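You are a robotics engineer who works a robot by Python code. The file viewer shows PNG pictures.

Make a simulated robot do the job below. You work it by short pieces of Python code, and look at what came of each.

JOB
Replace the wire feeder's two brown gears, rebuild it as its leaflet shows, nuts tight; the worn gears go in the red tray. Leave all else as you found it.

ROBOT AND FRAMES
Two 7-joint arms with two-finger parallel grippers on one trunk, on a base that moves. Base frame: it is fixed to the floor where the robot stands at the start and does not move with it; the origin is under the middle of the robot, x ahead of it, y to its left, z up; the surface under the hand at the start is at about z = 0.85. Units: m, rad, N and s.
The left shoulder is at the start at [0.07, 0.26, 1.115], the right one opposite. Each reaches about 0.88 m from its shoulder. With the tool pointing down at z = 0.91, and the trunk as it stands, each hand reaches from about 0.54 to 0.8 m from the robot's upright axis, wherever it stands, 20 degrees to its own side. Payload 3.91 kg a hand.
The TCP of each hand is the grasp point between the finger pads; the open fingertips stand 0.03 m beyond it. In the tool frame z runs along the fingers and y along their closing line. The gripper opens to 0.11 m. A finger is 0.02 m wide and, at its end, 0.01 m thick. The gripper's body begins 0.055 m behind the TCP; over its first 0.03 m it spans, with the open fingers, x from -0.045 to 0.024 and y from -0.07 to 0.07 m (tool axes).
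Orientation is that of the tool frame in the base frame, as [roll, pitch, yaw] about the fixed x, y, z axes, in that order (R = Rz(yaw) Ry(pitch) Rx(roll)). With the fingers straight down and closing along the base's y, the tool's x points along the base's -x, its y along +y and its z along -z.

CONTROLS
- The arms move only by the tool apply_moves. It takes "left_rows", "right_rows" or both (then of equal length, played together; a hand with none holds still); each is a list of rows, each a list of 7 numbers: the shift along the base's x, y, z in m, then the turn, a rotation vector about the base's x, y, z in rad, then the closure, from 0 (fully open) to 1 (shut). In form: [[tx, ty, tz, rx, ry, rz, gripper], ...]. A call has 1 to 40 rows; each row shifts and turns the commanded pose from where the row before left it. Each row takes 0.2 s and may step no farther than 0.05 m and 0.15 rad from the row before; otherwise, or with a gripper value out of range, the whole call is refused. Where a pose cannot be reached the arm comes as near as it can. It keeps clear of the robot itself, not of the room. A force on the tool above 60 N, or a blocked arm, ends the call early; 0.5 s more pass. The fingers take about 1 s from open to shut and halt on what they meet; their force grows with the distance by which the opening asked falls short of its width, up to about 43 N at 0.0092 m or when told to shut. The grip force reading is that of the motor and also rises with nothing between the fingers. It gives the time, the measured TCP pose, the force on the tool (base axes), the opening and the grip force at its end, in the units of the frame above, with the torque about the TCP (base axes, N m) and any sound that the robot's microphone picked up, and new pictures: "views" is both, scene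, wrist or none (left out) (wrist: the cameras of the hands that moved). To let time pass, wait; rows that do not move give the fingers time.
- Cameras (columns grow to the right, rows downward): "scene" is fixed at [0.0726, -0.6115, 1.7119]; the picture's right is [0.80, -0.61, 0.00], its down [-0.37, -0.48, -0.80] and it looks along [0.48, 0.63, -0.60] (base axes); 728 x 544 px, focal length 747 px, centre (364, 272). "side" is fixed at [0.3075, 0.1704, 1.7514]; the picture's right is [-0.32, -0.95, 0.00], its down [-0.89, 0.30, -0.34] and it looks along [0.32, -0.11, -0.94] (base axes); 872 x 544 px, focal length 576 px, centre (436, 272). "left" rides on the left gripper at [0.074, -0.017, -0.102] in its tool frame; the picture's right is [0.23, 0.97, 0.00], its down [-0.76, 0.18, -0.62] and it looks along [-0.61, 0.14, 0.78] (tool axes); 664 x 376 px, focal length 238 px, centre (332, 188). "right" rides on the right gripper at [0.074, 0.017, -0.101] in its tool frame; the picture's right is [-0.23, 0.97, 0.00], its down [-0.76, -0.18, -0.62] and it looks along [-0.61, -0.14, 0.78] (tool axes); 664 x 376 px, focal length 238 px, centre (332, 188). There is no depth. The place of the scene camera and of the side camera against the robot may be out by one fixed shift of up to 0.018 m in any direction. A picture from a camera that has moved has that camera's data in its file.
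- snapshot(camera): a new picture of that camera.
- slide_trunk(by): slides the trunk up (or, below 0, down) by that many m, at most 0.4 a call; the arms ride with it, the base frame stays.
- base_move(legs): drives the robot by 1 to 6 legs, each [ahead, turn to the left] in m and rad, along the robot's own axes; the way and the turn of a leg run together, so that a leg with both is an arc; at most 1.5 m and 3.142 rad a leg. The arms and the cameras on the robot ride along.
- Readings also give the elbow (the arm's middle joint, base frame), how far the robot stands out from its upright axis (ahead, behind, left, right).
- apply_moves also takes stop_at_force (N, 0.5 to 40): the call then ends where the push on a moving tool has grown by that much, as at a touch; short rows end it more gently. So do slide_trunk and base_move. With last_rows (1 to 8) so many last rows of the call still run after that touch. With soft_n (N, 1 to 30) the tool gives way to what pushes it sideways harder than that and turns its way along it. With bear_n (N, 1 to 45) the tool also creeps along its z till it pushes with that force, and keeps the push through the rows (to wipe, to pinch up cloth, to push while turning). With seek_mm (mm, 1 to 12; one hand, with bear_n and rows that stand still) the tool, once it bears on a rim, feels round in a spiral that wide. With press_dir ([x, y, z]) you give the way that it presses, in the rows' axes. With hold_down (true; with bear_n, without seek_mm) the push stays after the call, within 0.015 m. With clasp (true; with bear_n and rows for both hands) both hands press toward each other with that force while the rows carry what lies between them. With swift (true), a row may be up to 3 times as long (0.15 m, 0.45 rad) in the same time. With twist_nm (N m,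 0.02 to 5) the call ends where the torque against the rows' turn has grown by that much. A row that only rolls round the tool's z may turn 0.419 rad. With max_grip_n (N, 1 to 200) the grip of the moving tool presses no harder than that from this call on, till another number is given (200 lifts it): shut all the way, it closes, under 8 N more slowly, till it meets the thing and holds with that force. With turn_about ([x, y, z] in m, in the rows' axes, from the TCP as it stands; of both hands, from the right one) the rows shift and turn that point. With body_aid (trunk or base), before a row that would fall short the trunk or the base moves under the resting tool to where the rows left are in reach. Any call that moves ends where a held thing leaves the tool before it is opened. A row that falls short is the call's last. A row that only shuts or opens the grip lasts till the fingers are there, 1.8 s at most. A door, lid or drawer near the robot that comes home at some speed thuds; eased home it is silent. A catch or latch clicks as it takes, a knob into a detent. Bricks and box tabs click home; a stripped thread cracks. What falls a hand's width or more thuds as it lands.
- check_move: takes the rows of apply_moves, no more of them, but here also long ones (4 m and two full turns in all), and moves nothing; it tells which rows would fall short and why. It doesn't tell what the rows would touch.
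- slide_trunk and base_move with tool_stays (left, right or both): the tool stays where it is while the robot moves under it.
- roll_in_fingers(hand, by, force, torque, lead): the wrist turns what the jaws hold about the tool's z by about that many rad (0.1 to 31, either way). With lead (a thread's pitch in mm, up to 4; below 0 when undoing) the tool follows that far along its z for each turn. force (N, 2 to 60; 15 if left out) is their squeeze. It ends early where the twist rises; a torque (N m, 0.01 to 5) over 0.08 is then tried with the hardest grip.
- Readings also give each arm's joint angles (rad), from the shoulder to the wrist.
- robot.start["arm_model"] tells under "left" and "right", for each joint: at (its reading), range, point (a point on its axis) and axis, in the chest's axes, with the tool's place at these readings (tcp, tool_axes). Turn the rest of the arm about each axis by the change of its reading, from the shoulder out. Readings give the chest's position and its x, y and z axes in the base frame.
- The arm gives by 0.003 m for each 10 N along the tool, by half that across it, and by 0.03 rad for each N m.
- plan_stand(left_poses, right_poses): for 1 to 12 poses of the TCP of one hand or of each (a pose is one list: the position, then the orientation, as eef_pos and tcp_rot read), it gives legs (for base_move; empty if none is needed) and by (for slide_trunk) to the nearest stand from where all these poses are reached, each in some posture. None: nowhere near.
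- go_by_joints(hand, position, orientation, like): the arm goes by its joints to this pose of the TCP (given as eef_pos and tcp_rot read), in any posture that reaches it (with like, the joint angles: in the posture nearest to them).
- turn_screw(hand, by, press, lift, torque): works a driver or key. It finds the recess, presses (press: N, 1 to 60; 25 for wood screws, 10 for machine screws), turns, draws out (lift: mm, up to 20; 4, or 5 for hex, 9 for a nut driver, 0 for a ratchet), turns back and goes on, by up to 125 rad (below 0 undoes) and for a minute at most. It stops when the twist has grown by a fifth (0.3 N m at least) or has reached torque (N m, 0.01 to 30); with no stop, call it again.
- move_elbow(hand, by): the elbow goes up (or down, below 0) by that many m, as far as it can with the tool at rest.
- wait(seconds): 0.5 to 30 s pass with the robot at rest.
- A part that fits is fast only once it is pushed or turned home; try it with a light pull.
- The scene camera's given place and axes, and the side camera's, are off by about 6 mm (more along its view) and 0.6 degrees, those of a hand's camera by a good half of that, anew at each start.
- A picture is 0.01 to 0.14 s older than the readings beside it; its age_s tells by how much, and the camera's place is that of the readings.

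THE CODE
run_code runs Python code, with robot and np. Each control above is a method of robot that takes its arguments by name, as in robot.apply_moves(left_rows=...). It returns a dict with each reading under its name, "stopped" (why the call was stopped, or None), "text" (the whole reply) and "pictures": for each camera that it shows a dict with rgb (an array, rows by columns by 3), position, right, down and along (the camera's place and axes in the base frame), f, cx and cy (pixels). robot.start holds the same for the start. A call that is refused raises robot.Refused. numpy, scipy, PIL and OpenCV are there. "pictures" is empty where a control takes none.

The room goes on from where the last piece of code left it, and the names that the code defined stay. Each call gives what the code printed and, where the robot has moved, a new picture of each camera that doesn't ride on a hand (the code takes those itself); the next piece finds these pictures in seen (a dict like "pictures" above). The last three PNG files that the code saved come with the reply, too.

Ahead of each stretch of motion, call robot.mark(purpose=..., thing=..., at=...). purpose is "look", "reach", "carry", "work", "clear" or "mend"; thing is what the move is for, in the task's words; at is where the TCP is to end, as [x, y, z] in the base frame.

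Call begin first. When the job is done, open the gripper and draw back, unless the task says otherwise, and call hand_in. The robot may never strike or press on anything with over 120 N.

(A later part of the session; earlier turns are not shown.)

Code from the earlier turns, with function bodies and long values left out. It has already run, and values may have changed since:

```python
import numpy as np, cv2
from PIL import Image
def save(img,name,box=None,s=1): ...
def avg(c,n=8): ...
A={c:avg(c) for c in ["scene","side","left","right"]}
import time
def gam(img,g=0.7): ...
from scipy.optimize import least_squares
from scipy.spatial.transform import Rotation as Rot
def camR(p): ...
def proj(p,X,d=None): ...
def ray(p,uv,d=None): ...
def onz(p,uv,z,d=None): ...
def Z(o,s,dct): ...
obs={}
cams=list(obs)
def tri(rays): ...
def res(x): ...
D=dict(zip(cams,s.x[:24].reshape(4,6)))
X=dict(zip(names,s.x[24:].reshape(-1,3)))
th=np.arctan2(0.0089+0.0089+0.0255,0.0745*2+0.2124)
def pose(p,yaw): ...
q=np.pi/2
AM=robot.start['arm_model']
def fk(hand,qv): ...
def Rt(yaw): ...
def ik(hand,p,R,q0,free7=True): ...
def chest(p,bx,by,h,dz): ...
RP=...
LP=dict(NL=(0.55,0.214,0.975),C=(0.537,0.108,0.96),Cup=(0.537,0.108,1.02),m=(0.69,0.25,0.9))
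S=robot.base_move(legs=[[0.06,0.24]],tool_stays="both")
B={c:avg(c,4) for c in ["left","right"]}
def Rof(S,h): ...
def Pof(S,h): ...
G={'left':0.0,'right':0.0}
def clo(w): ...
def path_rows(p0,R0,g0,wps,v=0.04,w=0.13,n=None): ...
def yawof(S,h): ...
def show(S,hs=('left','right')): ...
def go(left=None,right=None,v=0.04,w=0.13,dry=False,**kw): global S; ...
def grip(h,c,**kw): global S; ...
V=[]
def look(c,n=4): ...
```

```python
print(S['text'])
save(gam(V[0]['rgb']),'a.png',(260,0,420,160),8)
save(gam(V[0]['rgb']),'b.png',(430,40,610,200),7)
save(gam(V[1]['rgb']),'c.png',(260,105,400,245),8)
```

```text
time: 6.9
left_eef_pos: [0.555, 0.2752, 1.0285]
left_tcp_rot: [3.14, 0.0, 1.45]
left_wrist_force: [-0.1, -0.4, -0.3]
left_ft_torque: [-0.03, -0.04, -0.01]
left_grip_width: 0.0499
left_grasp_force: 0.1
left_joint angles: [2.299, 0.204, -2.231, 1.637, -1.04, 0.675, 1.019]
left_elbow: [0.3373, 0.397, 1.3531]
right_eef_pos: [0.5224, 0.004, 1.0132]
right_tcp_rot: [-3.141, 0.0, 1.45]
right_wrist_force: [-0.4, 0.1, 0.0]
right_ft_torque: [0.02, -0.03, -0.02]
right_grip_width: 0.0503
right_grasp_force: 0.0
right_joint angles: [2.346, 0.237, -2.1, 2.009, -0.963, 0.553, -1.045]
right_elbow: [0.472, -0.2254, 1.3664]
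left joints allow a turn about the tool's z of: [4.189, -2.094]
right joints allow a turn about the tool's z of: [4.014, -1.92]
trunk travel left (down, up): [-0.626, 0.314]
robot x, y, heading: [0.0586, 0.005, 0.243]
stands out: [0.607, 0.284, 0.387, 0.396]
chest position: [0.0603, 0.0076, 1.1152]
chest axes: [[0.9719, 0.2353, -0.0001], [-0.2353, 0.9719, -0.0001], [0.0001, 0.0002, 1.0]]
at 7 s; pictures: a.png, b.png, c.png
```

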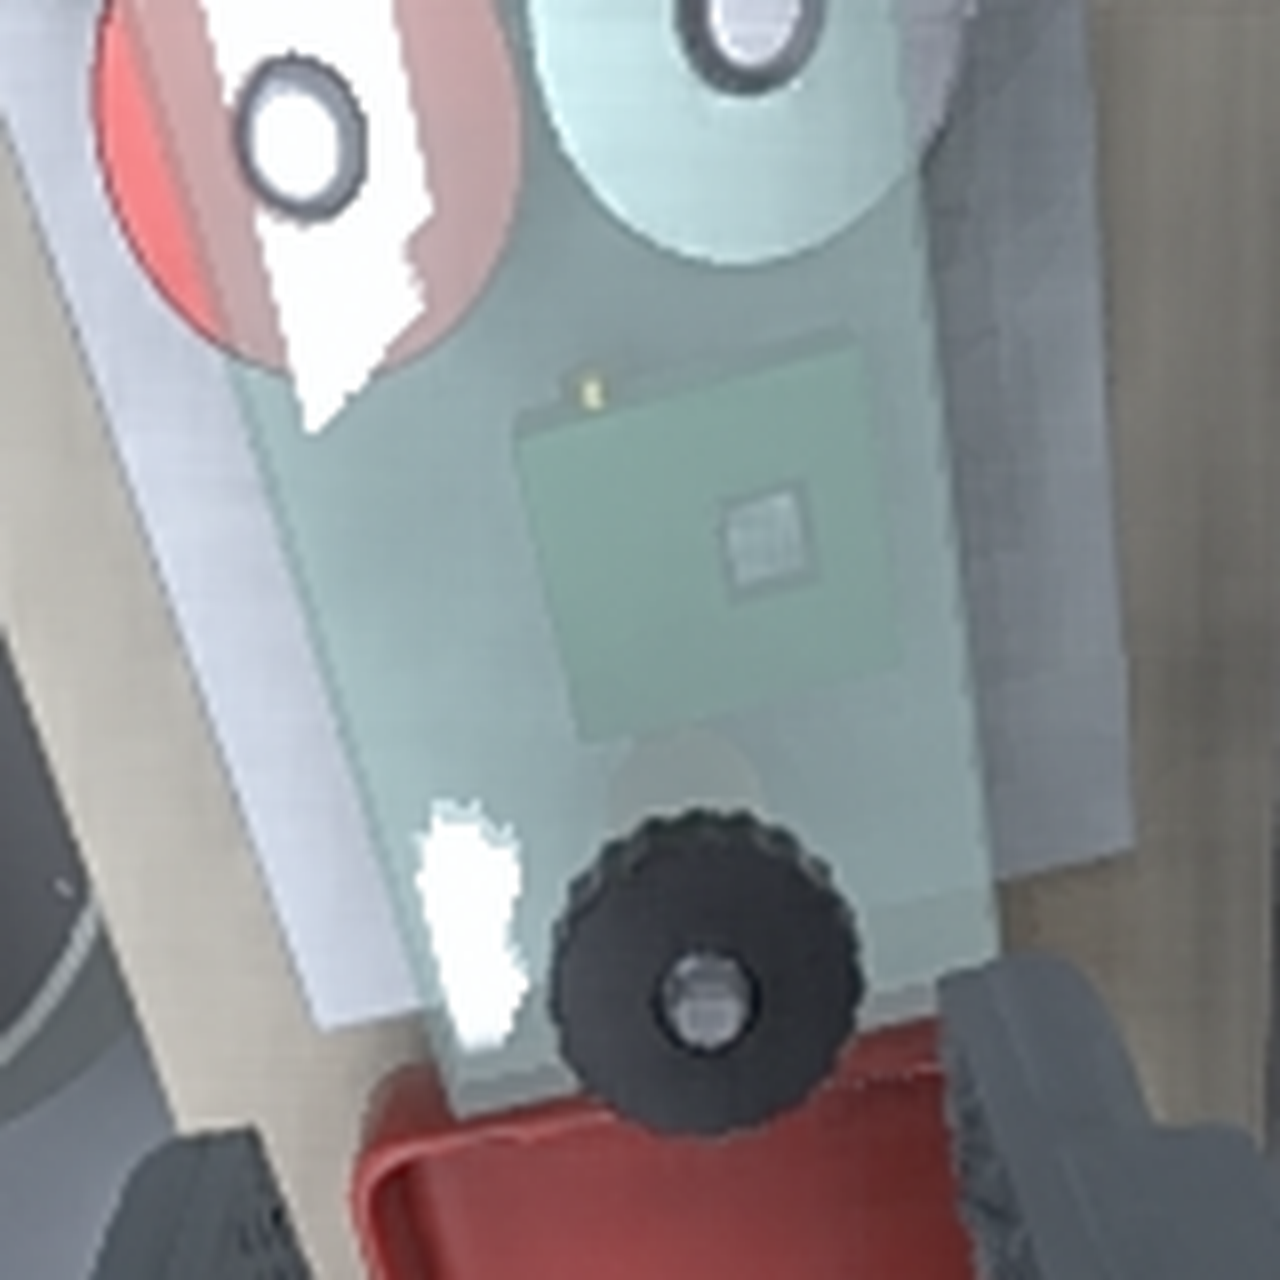

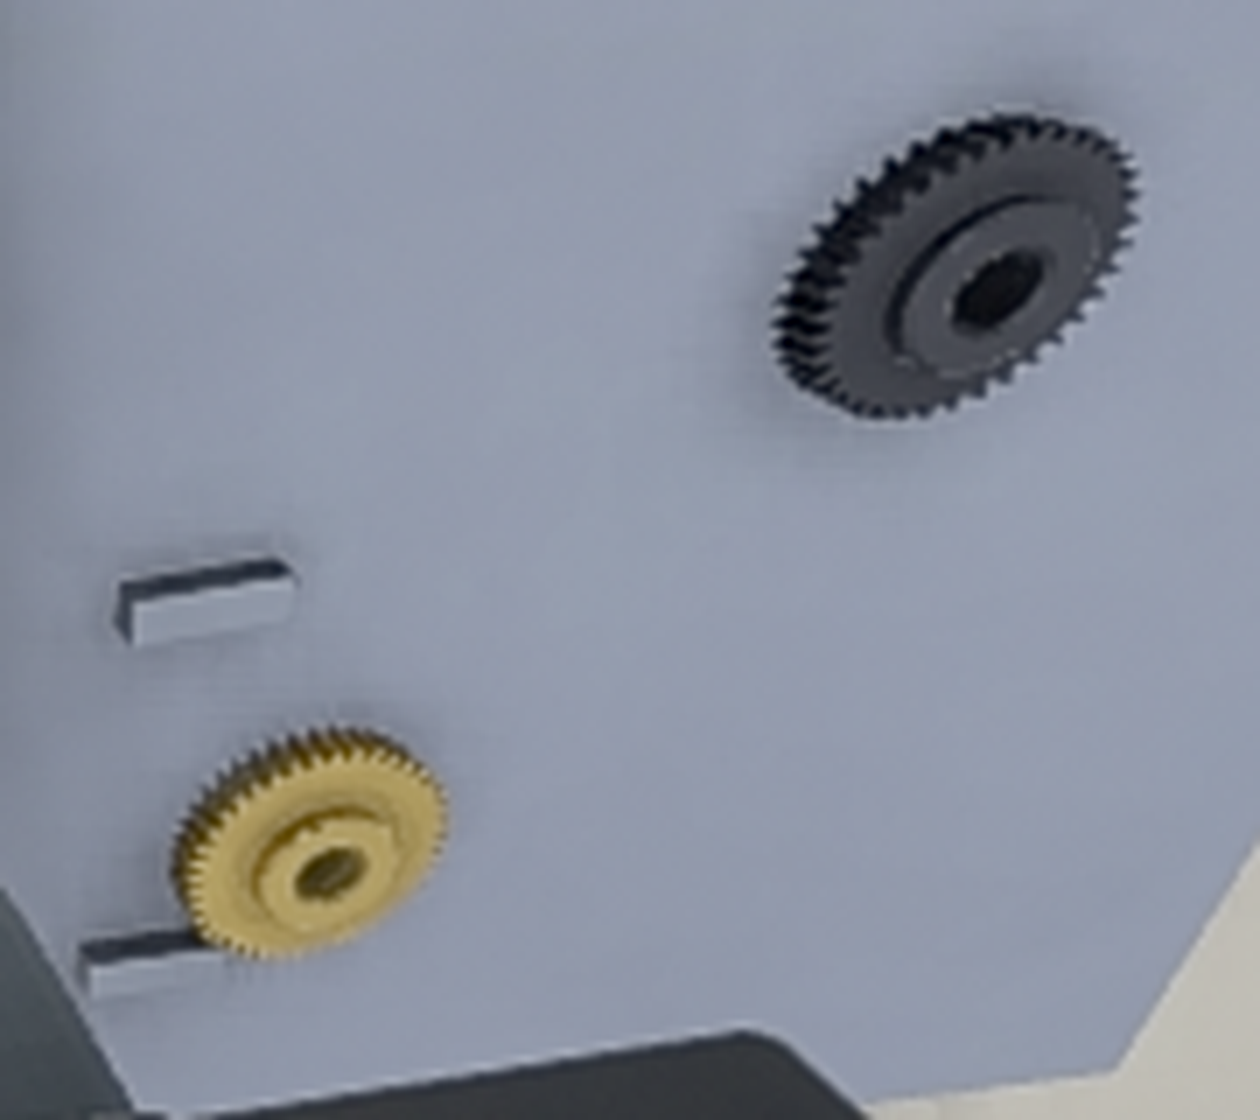

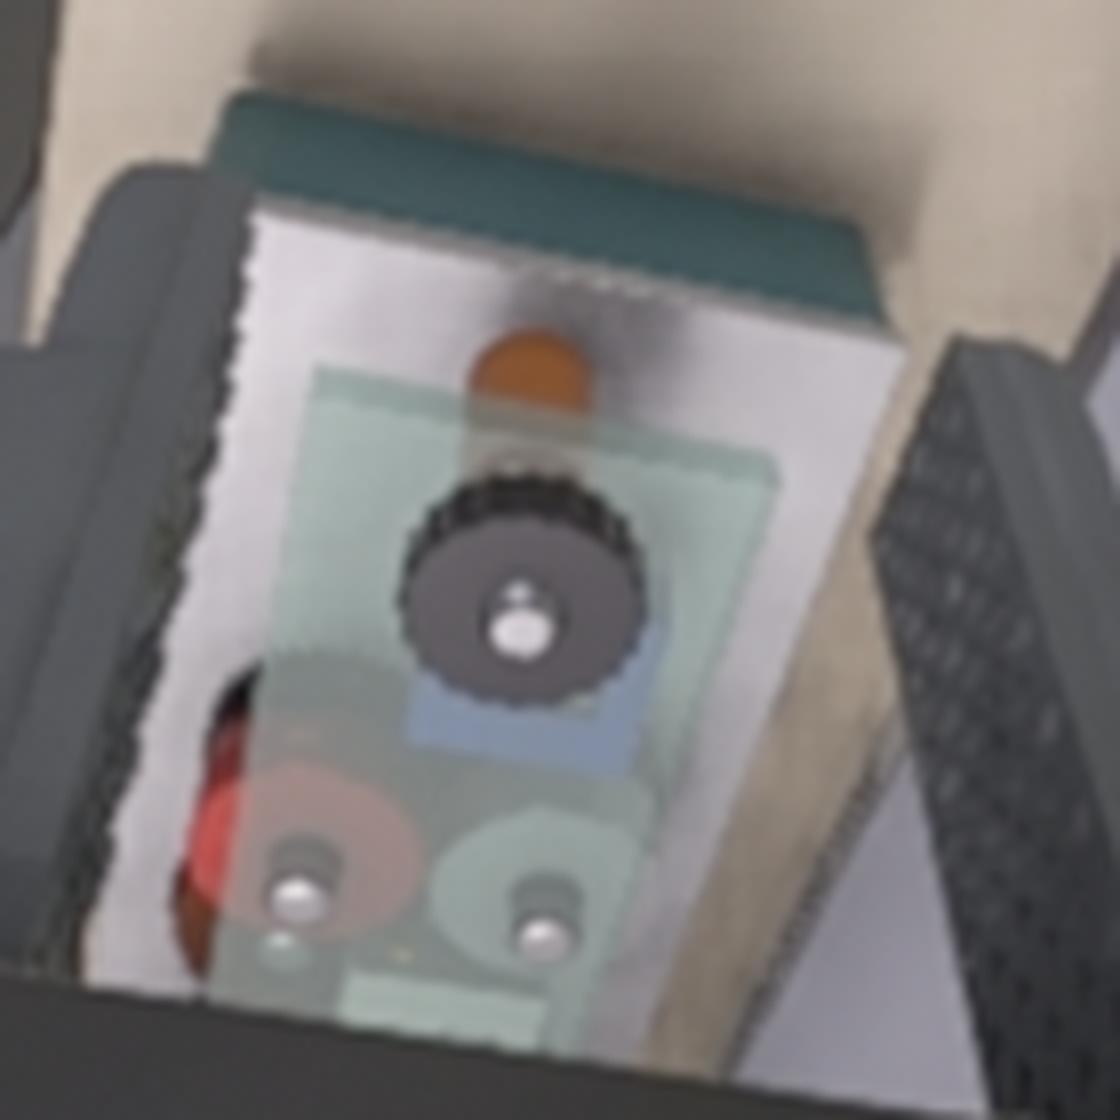

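```python
OB=[(A[c],c,obs[c]) for c in cams]
OB.append((V[0],'right',{**Z((260,0),8,dict(NR=(706,1012),FR=(298,141),BR=(757,12),pFR=(321,1030),pBR=(1132,845),cFR=(458,1119),gFL=(516,443),gBL=(858,348),gBR=(897,665),gFR=(581,741))),**Z((430,40),7,dict(K=(997,291),Y=(328,873),mBR=(1115,1068)))}))
OB.append((V[1],'left',{**Z((260,105),8,dict(NL=(521,631),FL=(298,897),BL=(541,936),pBL=(907,352),cFL=(310,398),cBL=(779,483),wFL=(349,971),wBL=(547,1002))),'mFL':(921/2,59/2),'mBL':(1283/2,195/2)}))
obs['side'].update(mFL=(257,298),mBL=(250,179),mBR=(556,137))
obs['scene'].update(mBR=(598,438))
sig={'right':(0.003,0.005),'left':(0.003,0.005),'side':(0.012,0.01),'scene':(0.012,0.01)}
def BA(verbose=True):
    global D,X
    cnt={}
    for p,c,o in OB:
        for n in o: cnt[n]=cnt.get(n,0)+1
    names=sorted(n for n in cnt if cnt[n]>1)
    X0=np.array([tri([ray(p,o[n],D[c]) for p,c,o in OB if n in o]) for n in names])
    idx=[([names.index(n) for n in o if n in names],np.array([o[n] for n in o if n in names])) for p,c,o in OB]
    def res(x):
        Dd=x[:24].reshape(4,6);Xx=x[24:].reshape(-1,3);r=[]
        for (p,c,o),(ii,uv) in zip(OB,idx):
            if len(ii): r.append(((proj(p,Xx[ii],Dd[cams.index(c)])-uv)/(0.35 if c in('left','right') else 0.6)).ravel())
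        for i,c in enumerate(cams): r+= [Dd[i,:3]/sig[c][0],Dd[i,3:]/sig[c][1]]
        return np.concatenate(r)
    s=least_squares(res,np.r_[np.concatenate([D[c] for c in cams]),X0.ravel()],loss='soft_l1')
    D=dict(zip(cams,s.x[:24].reshape(4,6)));X=dict(zip(names,s.x[24:].reshape(-1,3)))
    sd=np.sqrt(np.diag(np.linalg.inv(s.jac.T@s.jac)))
    print('rms',np.sqrt(np.mean(s.fun**2)))
    for i,c in enumerate(cams): print(c,D[c],sd[6*i:6*i+6])
    if verbose:
        for i,n in enumerate(names): print(n,X[n],sd[24+3*i:27+3*i])
    for k,(p,c,o) in enumerate(OB):
        bad={n:np.round(proj(p,X[n],D[c])-o[n],1) for n in o if n in X and np.linalg.norm(proj(p,X[n],D[c])-o[n])>0.9}
        if bad: print(k,c,bad)
BA()
```

```text
rms 0.6453166747070842
right [-0.003   0.0062  0.0014  0.0013 -0.0016 -0.0052] [0.0006 0.0019 0.0022 0.0031 0.0028 0.0022]
left [-0.0031  0.      0.0024 -0.0083  0.0094 -0.0018] [0.0008 0.0019 0.0023 0.0035 0.0024 0.0014]
side [ 0.0119 -0.0106 -0.0016  0.0046  0.0039 -0.0085] [0.0047 0.0056 0.0034 0.0062 0.0052 0.0031]
scene [ 0.0113 -0.0031 -0.0129  0.0149 -0.0033  0.0014] [0.0064 0.0085 0.0058 0.0073 0.0055 0.0034]
BL [0.5656 0.1409 0.9353] [0.0003 0.0004 0.0028]
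BR [0.5572 0.0655 0.9353] [0.0003 0.0004 0.003 ]
C [0.5253 0.1074 0.9107] [0.0003 0.0004 0.0028]
FL [0.5297 0.145  0.9354] [0.0003 0.0005 0.0028]
FR [0.5214 0.0699 0.9346] [0.0003 0.0005 0.003 ]
K [ 0.7335 -0.0602  0.8826] [0.001  0.0007 0.0032]
NL [0.5555 0.2126 0.9538] [0.0005 0.0005 0.0028]
NR [ 0.5316 -0.0017  0.953 ] [0.0003 0.0004 0.003 ]
Y [ 0.6524 -0.1283  0.8823] [0.0006 0.0009 0.0032]
cFL [0.5289 0.2297 0.9345] [0.0004 0.0005 0.0029]
cFR [ 0.501  -0.0123  0.934 ] [0.0005 0.0003 0.0029]
mBL [0.8831 0.3025 0.8731] [0.0036 0.0008 0.004 ]
mBR [ 0.8018 -0.2384  0.8678] [0.0014 0.0018 0.0035]
mFL [0.668  0.3375 0.8649] [0.0031 0.0006 0.0069]
mFR [ 0.5809 -0.2033  0.8671] [0.0009 0.0012 0.0034]
pBL [0.6067 0.2232 0.8979] [0.0005 0.0005 0.0029]
pBR [ 0.5789 -0.023   0.898 ] [0.0003 0.0004 0.0031]
pFL [0.5079 0.2348 0.8962] [0.001  0.001  0.0036]
pFR [ 0.4807 -0.0129  0.8961] [0.0004 0.0004 0.003 ]
wBL [0.5686 0.1169 0.9259] [0.0003 0.0004 0.0028]
wBR [0.5655 0.0893 0.9255] [0.0004 0.0004 0.0028]
wFL [0.5373 0.12   0.925 ] [0.0003 0.0004 0.0028]
wFR [0.5343 0.0929 0.9247] [0.0003 0.0004 0.0028]
2 side {'mFL': array([0.4, 1. ])}
3 scene {'wBL': array([-0.4, -1.1])}
at 7 s; pictures: none, as the robot has not moved
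```

```python
def track(p0,p1,o):
    g0=cv2.cvtColor(p0['rgb'].astype(np.uint8),cv2.COLOR_RGB2GRAY);g1=cv2.cvtColor(p1['rgb'].astype(np.uint8),cv2.COLOR_RGB2GRAY)
    ks=list(o);pt=np.array([o[k] for k in ks],np.float32)-0.5
    n,stt,err=cv2.calcOpticalFlowPyrLK(g0,g1,pt.reshape(-1,1,2),None,winSize=(11,11),maxLevel=1)
    return {k:tuple(n[i,0]+0.5) for i,k in enumerate(ks) if stt[i]}
obsB={}
for c in ('right','left'):
    obsB[c]=track(A[c],B[c],obs[c])
    print(c,{k:np.round(np.array(obsB[c][k])-obs[c][k]-(proj(B[c],X[k],D[c])-proj(A[c],X[k],D[c])),1).tolist() for k in obsB[c] if k in X})
def toolray(p,uv,d):
    h=p['cam'];c,v=ray(p,uv,d);R=Rof(p['S'],h);return R.T@(c-Pof(p['S'],h)),R.T@v
def ontool(p,uv,z,d):
    c,v=toolray(p,uv,d);return c+v*(z-c[2])/v[2]
for d in (None,D['right']):
    print([ontool(V[0],uv,0.03,d) for uv in [(292.0,141.1),(377.25,122.1),(247,151),(430.5,111)]])
for d in (None,D['left']):
    print([ontool(V[1],uv,0.03,d) for uv in [(260+207/8,105+163/8),(260+955/8,105+335/8),(474/2,231/2),(851/2,314/2)]])
save(gam(V[0]['rgb'],0.5),'a.png',(230,100,450,240),6)
save(gam(A['right']['rgb'],0.5),'b.png',(170,90,520,250),4)
save(gam(A['left']['rgb'],0.5),'c.png',(150,90,500,270),4)
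```

```text
right {'NR': [0.3, -0.2], 'FR': [0.5, -0.1], 'FL': [1.0, -0.1], 'BR': [0.3, -0.1], 'BL': [0.6, 0.1], 'C': [0.6, -0.1], 'pFR': [0.1, -0.4], 'pBR': [-0.3, 0.2], 'pBL': [-33.9, 3.9], 'cFR': [-0.1, -0.4], 'wFR': [0.3, -0.4], 'wFL': [0.9, -0.3], 'wBL': [0.8, 0.2], 'wBR': [0.3, -0.2], 'Y': [-0.1, 0.1], 'K': [-0.2, 0.1], 'mFR': [-0.5, -0.2]}
left {'FL': [-0.1, 1.1], 'BL': [0.4, 1.2], 'NL': [-0.2, 1.1], 'C': [0.3, 1.3], 'pFL': [-0.3, 1.0], 'cFL': [-0.0, 1.8], 'wFR': [-0.1, 1.1], 'wFL': [0.2, 1.0], 'wBL': [0.1, 1.4], 'wBR': [-0.4, 1.7], 'K': [0.2, 0.5]}
[array([ 0.0134, -0.0198,  0.03  ]), array([0.0139, 0.0322, 0.03  ]), array([ 0.0132, -0.0495,  0.03  ]), array([0.0137, 0.062 , 0.03  ])]
[array([ 0.0074, -0.0252,  0.03  ]), array([0.0081, 0.0279, 0.03  ]), array([ 0.007 , -0.0556,  0.03  ]), array([0.0081, 0.0582, 0.03  ])]
[array([ 0.011 , -0.0291,  0.03  ]), array([0.0101, 0.0287, 0.03  ]), array([ 0.0106, -0.0567,  0.03  ]), array([0.0099, 0.0599, 0.03  ])]
[array([ 0.0086, -0.0301,  0.03  ]), array([0.0079, 0.0272, 0.03  ]), array([ 0.0081, -0.0573,  0.03  ]), array([0.0079, 0.0582, 0.03  ])]
at 7 s; pictures: a.png, b.png, c.png
```

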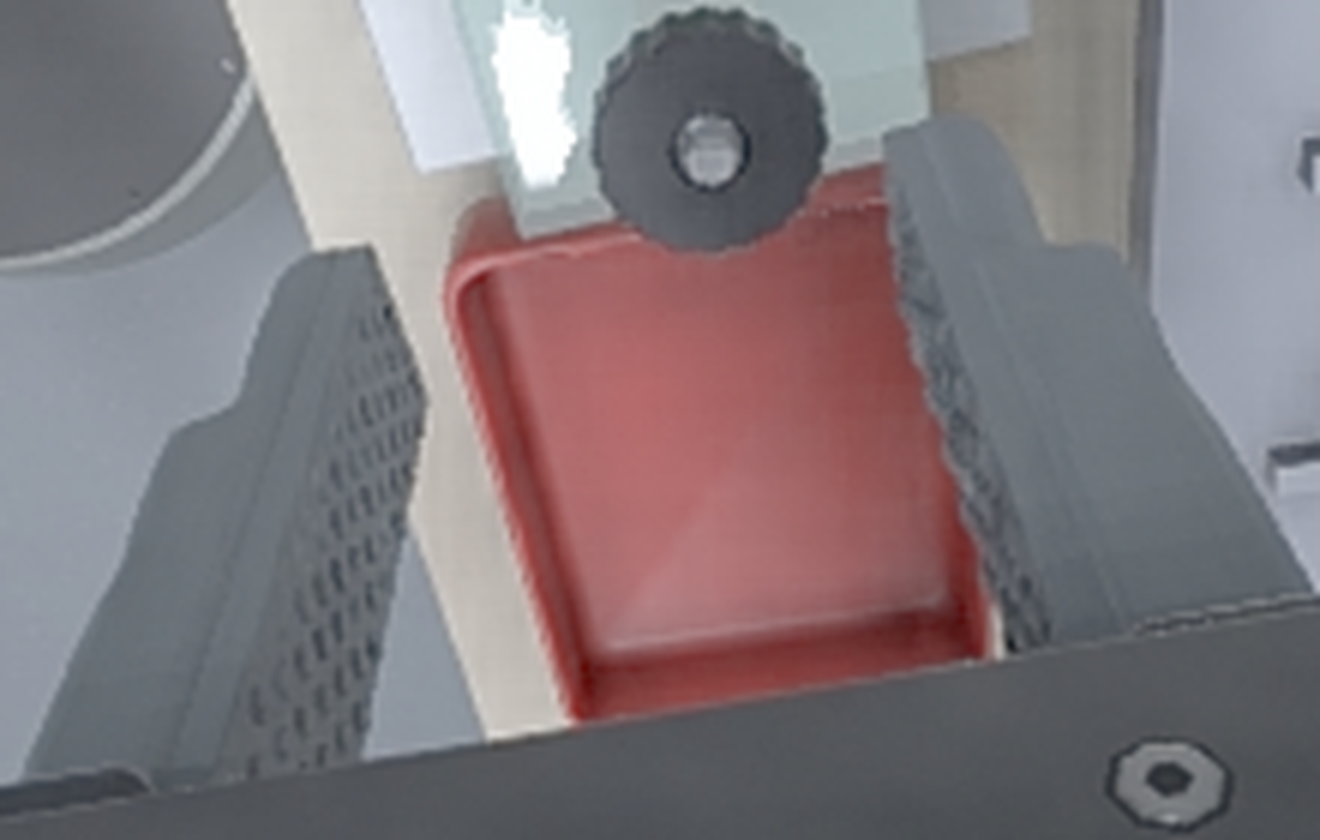

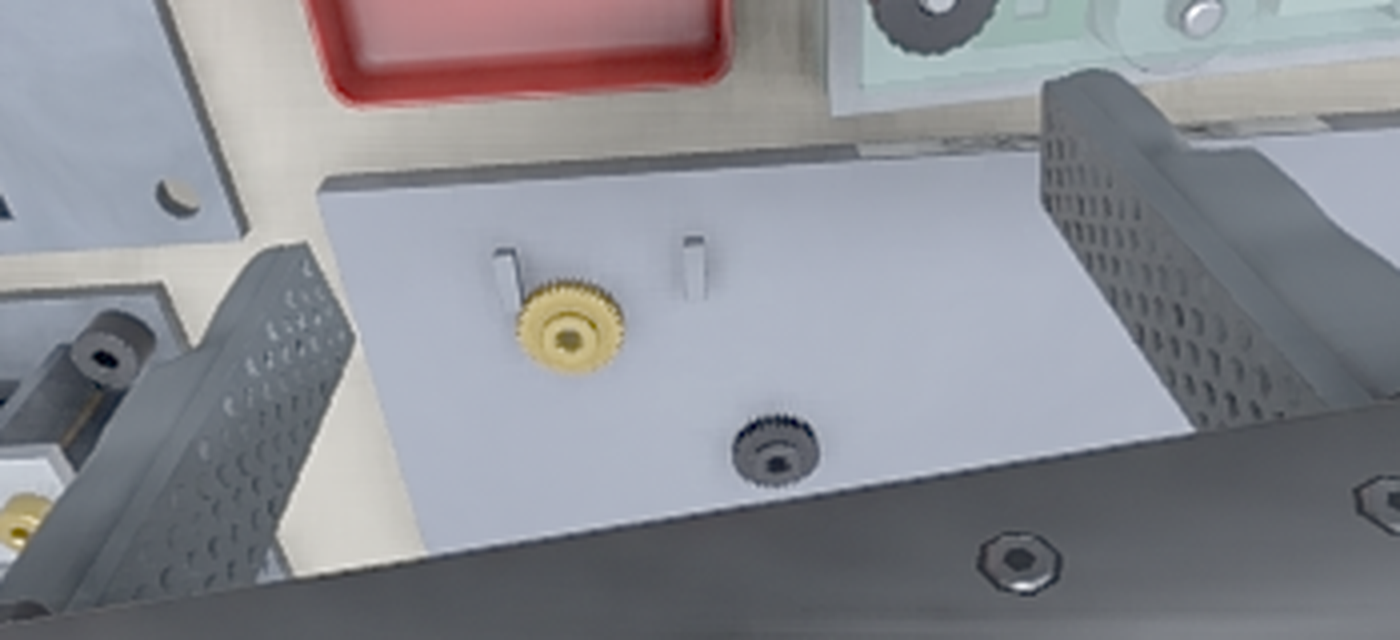

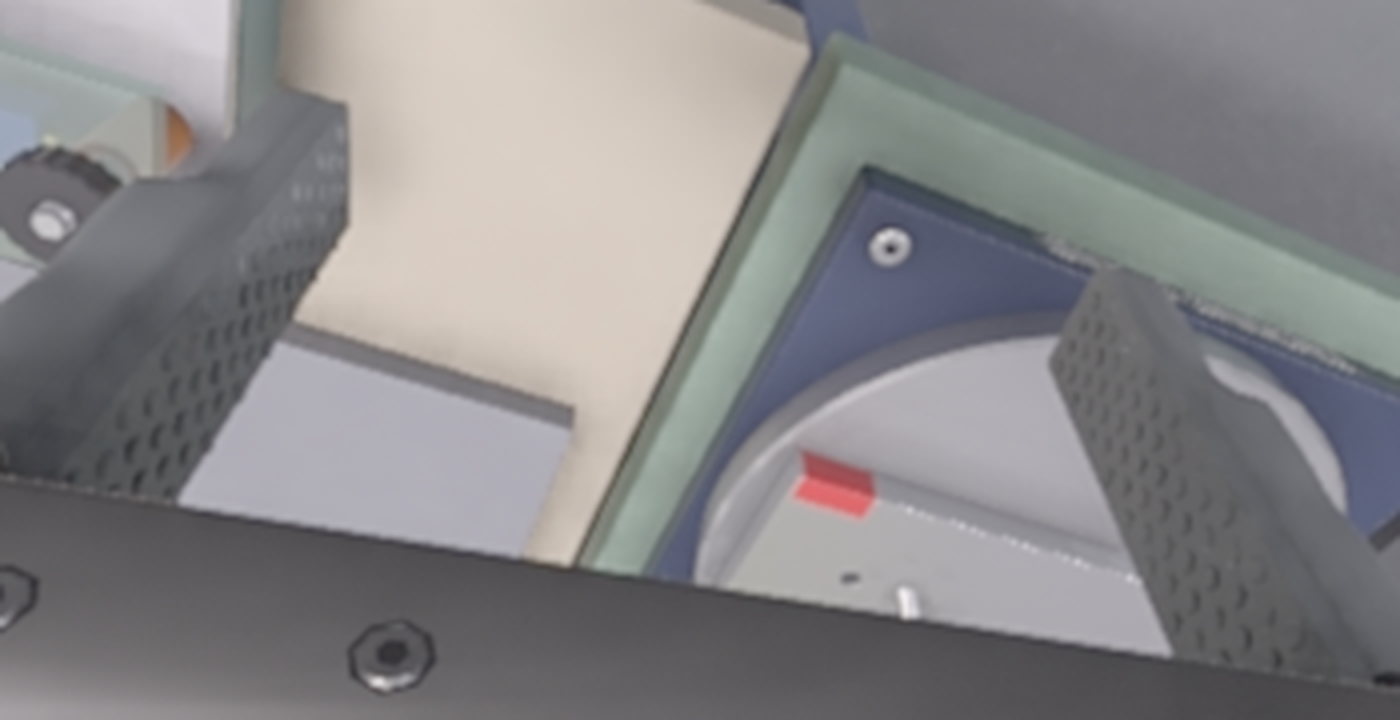

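```python
del obsB['right']['pBL']
OB.append((B['right'],'right',obsB['right']));OB.append((B['left'],'left',obsB['left']))
# tool-frame features: (cam, kind, sx, sy, w, uv)
TF=[]
def tf(c,o,s,w,L):
    for sx,sy,uv in L: TF.append((c,'f',sx,sy,w,(o[0]+uv[0]/s,o[1]+uv[1]/s)))
tf('right',(230,100),6,0.0503,[(1,-1,(372,246)),(-1,-1,(427,405)),(1,1,(885,133))])
tf('right',(170,90),4,0.110,[(1,-1,(305,243)),(-1,-1,(354,340)),(1,1,(1043,85)),(-1,1,(1042,203))])
tf('left',(150,90),4,0.110,[(1,-1,(346,104)),(-1,-1,(349,218)),(1,1,(1104,266)),(-1,1,(1050,363))])
tf('left',(260,105),8,0.0499,[(1,1,(955,335)),(-1,1,(872,541))])
for c,L in (('left',[(291,480),(495,508),(905,563),(1047,582)]),('right',[(320,538),(457,518),(850,460),(1043,432)])):
    for (k,sy),uv in zip([(0,-1),(1,-1),(1,1),(0,1)],L): TF.append((c,'s',k,sy,0,(uv[0]/2,uv[1]/2)))
CT={}
for c,p in (('right',V[0]),('left',V[1])):
    R=Rof(p['S'],c);CT[c]=dict(position=R.T@(p['position']-Pof(p['S'],c)),right=R.T@p['right'],down=R.T@p['down'],along=R.T@p['along'],f=p['f'],cx=p['cx'],cy=p['cy']);print(CT[c])
TP=np.array([0.009,0.001,0.03,0.024,-0.06,0.05,0.025])
def BA(verbose=True):
    global D,X,TP,E
    cnt={}
    for p,c,o in OB:
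        for n in o: cnt[n]=cnt.get(n,0)+1
    names=sorted(n for n in cnt if cnt[n]>1)
    X0=np.array([tri([ray(p,o[n],D[c]) for p,c,o in OB if n in o]) for n in names])
    idx=[([names.index(n) for n in o if n in names],np.array([o[n] for n in o if n in names])) for p,c,o in OB]
    nv=len(OB);o1=31;o2=31+6*nv
    def res(x):
        Dd=x[:24].reshape(4,6);tp=x[24:31];Ev=x[o1:o2].reshape(-1,6);Xx=x[o2:].reshape(-1,3);r=[]
        for k,((p,c,o),(ii,uv)) in enumerate(zip(OB,idx)):
            if len(ii): r.append(((proj(p,Xx[ii],Dd[cams.index(c)]+Ev[k])-uv)/(0.35 if c in('left','right') else 0.6)).ravel())
            r+=[Ev[k,:3]/(0.0012 if k<2 else 0.0003),Ev[k,3:]/(0.003 if k<2 else 0.001)]
        for i,c in enumerate(cams): r+= [Dd[i,:3]/sig[c][0],Dd[i,3:]/sig[c][1]]
        for c,kind,a,sy,w,uv in TF:
            Y=np.array([a*tp[0],sy*(w/2+tp[1]),tp[2]]) if kind=='f' else np.array([tp[3],sy*tp[5+a],tp[4]])
            r.append((proj(CT[c],Y,Dd[cams.index(c)])-uv)/0.6)
        r.append([(tp[2]-0.0295)/0.0007])
        return np.concatenate(r)
    s=least_squares(res,np.r_[np.concatenate([D[c] for c in cams]),TP,np.zeros(6*nv),X0.ravel()],loss='soft_l1',x_scale=0.001,max_nfev=30)
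    D=dict(zip(cams,s.x[:24].reshape(4,6)));TP=s.x[24:31];E=s.x[o1:o2].reshape(-1,6);X=dict(zip(names,s.x[o2:].reshape(-1,3)))
    sd=np.sqrt(np.diag(np.linalg.inv(s.jac.T@s.jac)))
    print('rms',np.sqrt(np.mean(s.fun**2)),'TP',TP)
    for i,c in enumerate(cams): print(c,D[c],sd[6*i:6*i+6])
    if verbose:
        for i,n in enumerate(names): print(n,X[n],sd[o2+3*i:o2+3+3*i])
    for k,(p,c,o) in enumerate(OB):
        bad={n:np.round(proj(p,X[n],D[c]+E[k])-o[n],1) for n in o if n in X and np.linalg.norm(proj(p,X[n],D[c]+E[k])-o[n])>0.9}
        if bad: print(k,c,bad)
t0=time.time();BA();print(time.time()-t0);print(E)
```

```text
{'position': array([ 0.0745,  0.0194, -0.1013]), 'right': array([-0.2247,  0.9745,  0.0004]), 'down': array([-0.7613, -0.1752, -0.6242]), 'along': array([-0.6081, -0.1406,  0.7813]), 'f': 238.4, 'cx': 332.0, 'cy': 188.0}
{'position': array([ 0.0735, -0.0162, -0.1011]), 'right': array([ 0.228 ,  0.9736, -0.0002]), 'down': array([-0.7617,  0.1783, -0.623 ]), 'along': array([-0.6065,  0.1421,  0.7822]), 'f': 238.4, 'cx': 332.0, 'cy': 188.0}
rms 0.6886551744123385 TP [ 0.0095  0.0013  0.0294  0.0229 -0.0639  0.047   0.0258]
right [-0.0042  0.005   0.0026  0.0028 -0.0044 -0.0004] [0.0003 0.0006 0.001  0.0028 0.0022 0.0014]
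left [-0.0021 -0.0017  0.0047 -0.0086  0.004  -0.0002] [0.0003 0.0006 0.001  0.0028 0.0021 0.0014]
side [ 0.0071 -0.0101 -0.0011  0.0038  0.0098 -0.0045] [0.004  0.0053 0.0027 0.006  0.0044 0.0031]
scene [ 0.0089  0.0013 -0.0167  0.0173 -0.0012  0.0047] [0.0063 0.008  0.0056 0.0071 0.0054 0.0036]
BL [0.5654 0.141  0.9334] [0.0004 0.0005 0.0012]
BR [0.5566 0.0655 0.9331] [0.0005 0.0005 0.0013]
C [0.5248 0.1077 0.9088] [0.0004 0.0005 0.0012]
FL [0.5293 0.1453 0.9337] [0.0004 0.0005 0.0012]
FR [0.5207 0.0701 0.9325] [0.0004 0.0006 0.0013]
K [ 0.7325 -0.0616  0.8806] [0.0012 0.0009 0.0018]
NL [0.5555 0.2126 0.9517] [0.0005 0.0006 0.0012]
NR [ 0.5308 -0.002   0.9506] [0.0005 0.0005 0.0012]
Y [ 0.6509 -0.1294  0.8802] [0.0009 0.001  0.0019]
cFL [0.529  0.2302 0.9329] [0.0004 0.0006 0.0014]
cFR [ 0.4997 -0.0124  0.9315] [0.0005 0.0005 0.0013]
mBL [0.8844 0.3005 0.8687] [0.0036 0.0009 0.0029]
mBR [ 0.8001 -0.2408  0.8658] [0.0017 0.0018 0.0023]
mFL [0.6676 0.3367 0.8635] [0.0032 0.0007 0.0068]
mFR [ 0.579  -0.2045  0.8644] [0.0009 0.0013 0.0021]
pBL [0.6065 0.2232 0.8964] [0.0006 0.0006 0.0014]
pBR [ 0.5781 -0.0236  0.8956] [0.0006 0.0006 0.0016]
pFL [0.5078 0.2351 0.8949] [0.001  0.001  0.0026]
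pFR [ 0.4794 -0.0128  0.8935] [0.0005 0.0006 0.0015]
wBL [0.5682 0.1171 0.9242] [0.0004 0.0005 0.0012]
wBR [0.5651 0.0892 0.9238] [0.0005 0.0005 0.0012]
wFL [0.5369 0.1203 0.9232] [0.0004 0.0005 0.0012]
wFR [0.5337 0.0931 0.9227] [0.0004 0.0005 0.0012]
2 side {'cFL': array([-1. , -0.4]), 'mFL': array([0.4, 1.3])}
3 scene {'NR': array([0.2, 0.9]), 'wBL': array([-0.4, -1.3])}
5 left {'FL': array([-0.1,  1. ])}
7 left {'wBR': array([ 0.3, -1.1])}
10.473327398300171
[[ 0.0003 -0.0001 -0.001   0.0007  0.0013 -0.0007]
 [-0.0003  0.0006  0.0004 -0.0002  0.0008  0.0009]
 [ 0.     -0.     -0.      0.      0.0001 -0.    ]
 [ 0.      0.     -0.      0.0001 -0.      0.    ]
 [ 0.0004  0.0005  0.0001 -0.0008 -0.0001  0.0007]
 [ 0.0001  0.0001 -0.0001 -0.0005  0.0004  0.0001]
 [ 0.0003 -0.0003 -0.0001  0.0006  0.002  -0.001 ]
 [ 0.0001 -0.0003  0.0001  0.0003  0.0006  0.0006]]
at 7 s; pictures: none, as the robot has not moved
```

```python
r=robot.snapshot(camera='right');print(r['text'],r.keys());print(r['pictures']['right']['position'],V[0]['position'])
print(robot.check_move(right_rows=[[0,0,0,0,0,0,0.5]]))
for c,p,SS in (('right',A['right'],robot.start),('left',A['left'],robot.start)):
    R=Rof(SS,c);print(R.T@(p['position']-Pof(SS,c)),R.T@p['right'],R.T@p['down'])
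for h in ('right','left'):
    pp,RR,_=fk(h,S[h+'_joint angles']);print(np.array(S['chest position'])+np.array(S['chest axes']).T@pp,Pof(S,h))
def overlay(p,items,box,s,name,g=0.7,d=None):
    d=D[p['cam']] if d is None else d
    im=np.array(Image.fromarray(gam(p['rgb'],g).astype(np.uint8)).crop(box).resize(((box[2]-box[0])*s,(box[3]-box[1])*s),Image.LANCZOS))
    for it in items:
        P3,col=it
        uv=(proj(p,np.array(P3),d)-box[:2])*s
        for a in uv: cv2.circle(im,(int(round(a[0]-0.5)),int(round(a[1]-0.5))),1,col,-1)
    Image.fromarray(im).save(name)
def circ(c,r,z=None,n=60,col=(0,255,0)):
    a=np.linspace(0,2*np.pi,n,endpoint=False);return np.c_[c[0]+r*np.cos(a),c[1]+r*np.sin(a),np.full(n,c[2] if z is None else z)],col
overlay(V[1],[circ(X['NL'],0.015,0.9475),circ(X['NL'],0.015,0.9395,col=(255,0,0)),circ(X['FL'],0.0175,0.9235),circ(X['BL'],0.0175,0.9235)],(285,135,375,235),12,'a.png')
overlay(V[0],[circ(X['NR'],0.015,0.9465),circ(X['NR'],0.015,0.9385,col=(255,0,0)),circ(X['FR'],0.0175,0.9235),circ(X['BR'],0.0175,0.9235)],(260,0,420,160),8,'b.png')
overlay(A['scene'],[],(335,365,385,425),20,'c.png',0.5) if A['scene'].setdefault('cam','scene') else 0
```

```text
taken dict_keys(['stopped', 'text', 'taken', 'pictures'])
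[0.5507 0.0756 1.1145] [0.5507 0.0756 1.1145]
{'stopped': None, 'text': 'every row is in reach', 'every row is in reach': '', 'pictures': {}}
[ 0.0734  0.0178 -0.1018] [-0.2273  0.9739 -0.0002] [-0.7624 -0.1781 -0.6221]
[ 0.0739 -0.0186 -0.1015] [ 0.2271  0.9739 -0.0006] [-0.7618  0.1774 -0.623 ]
[0.524  0.0042 1.0131] [0.5224 0.004  1.0132]
[0.5567 0.2764 1.0288] [0.555  0.2752 1.0285]
at 7 s; pictures: scene, side, a.png, b.png, c.png
```

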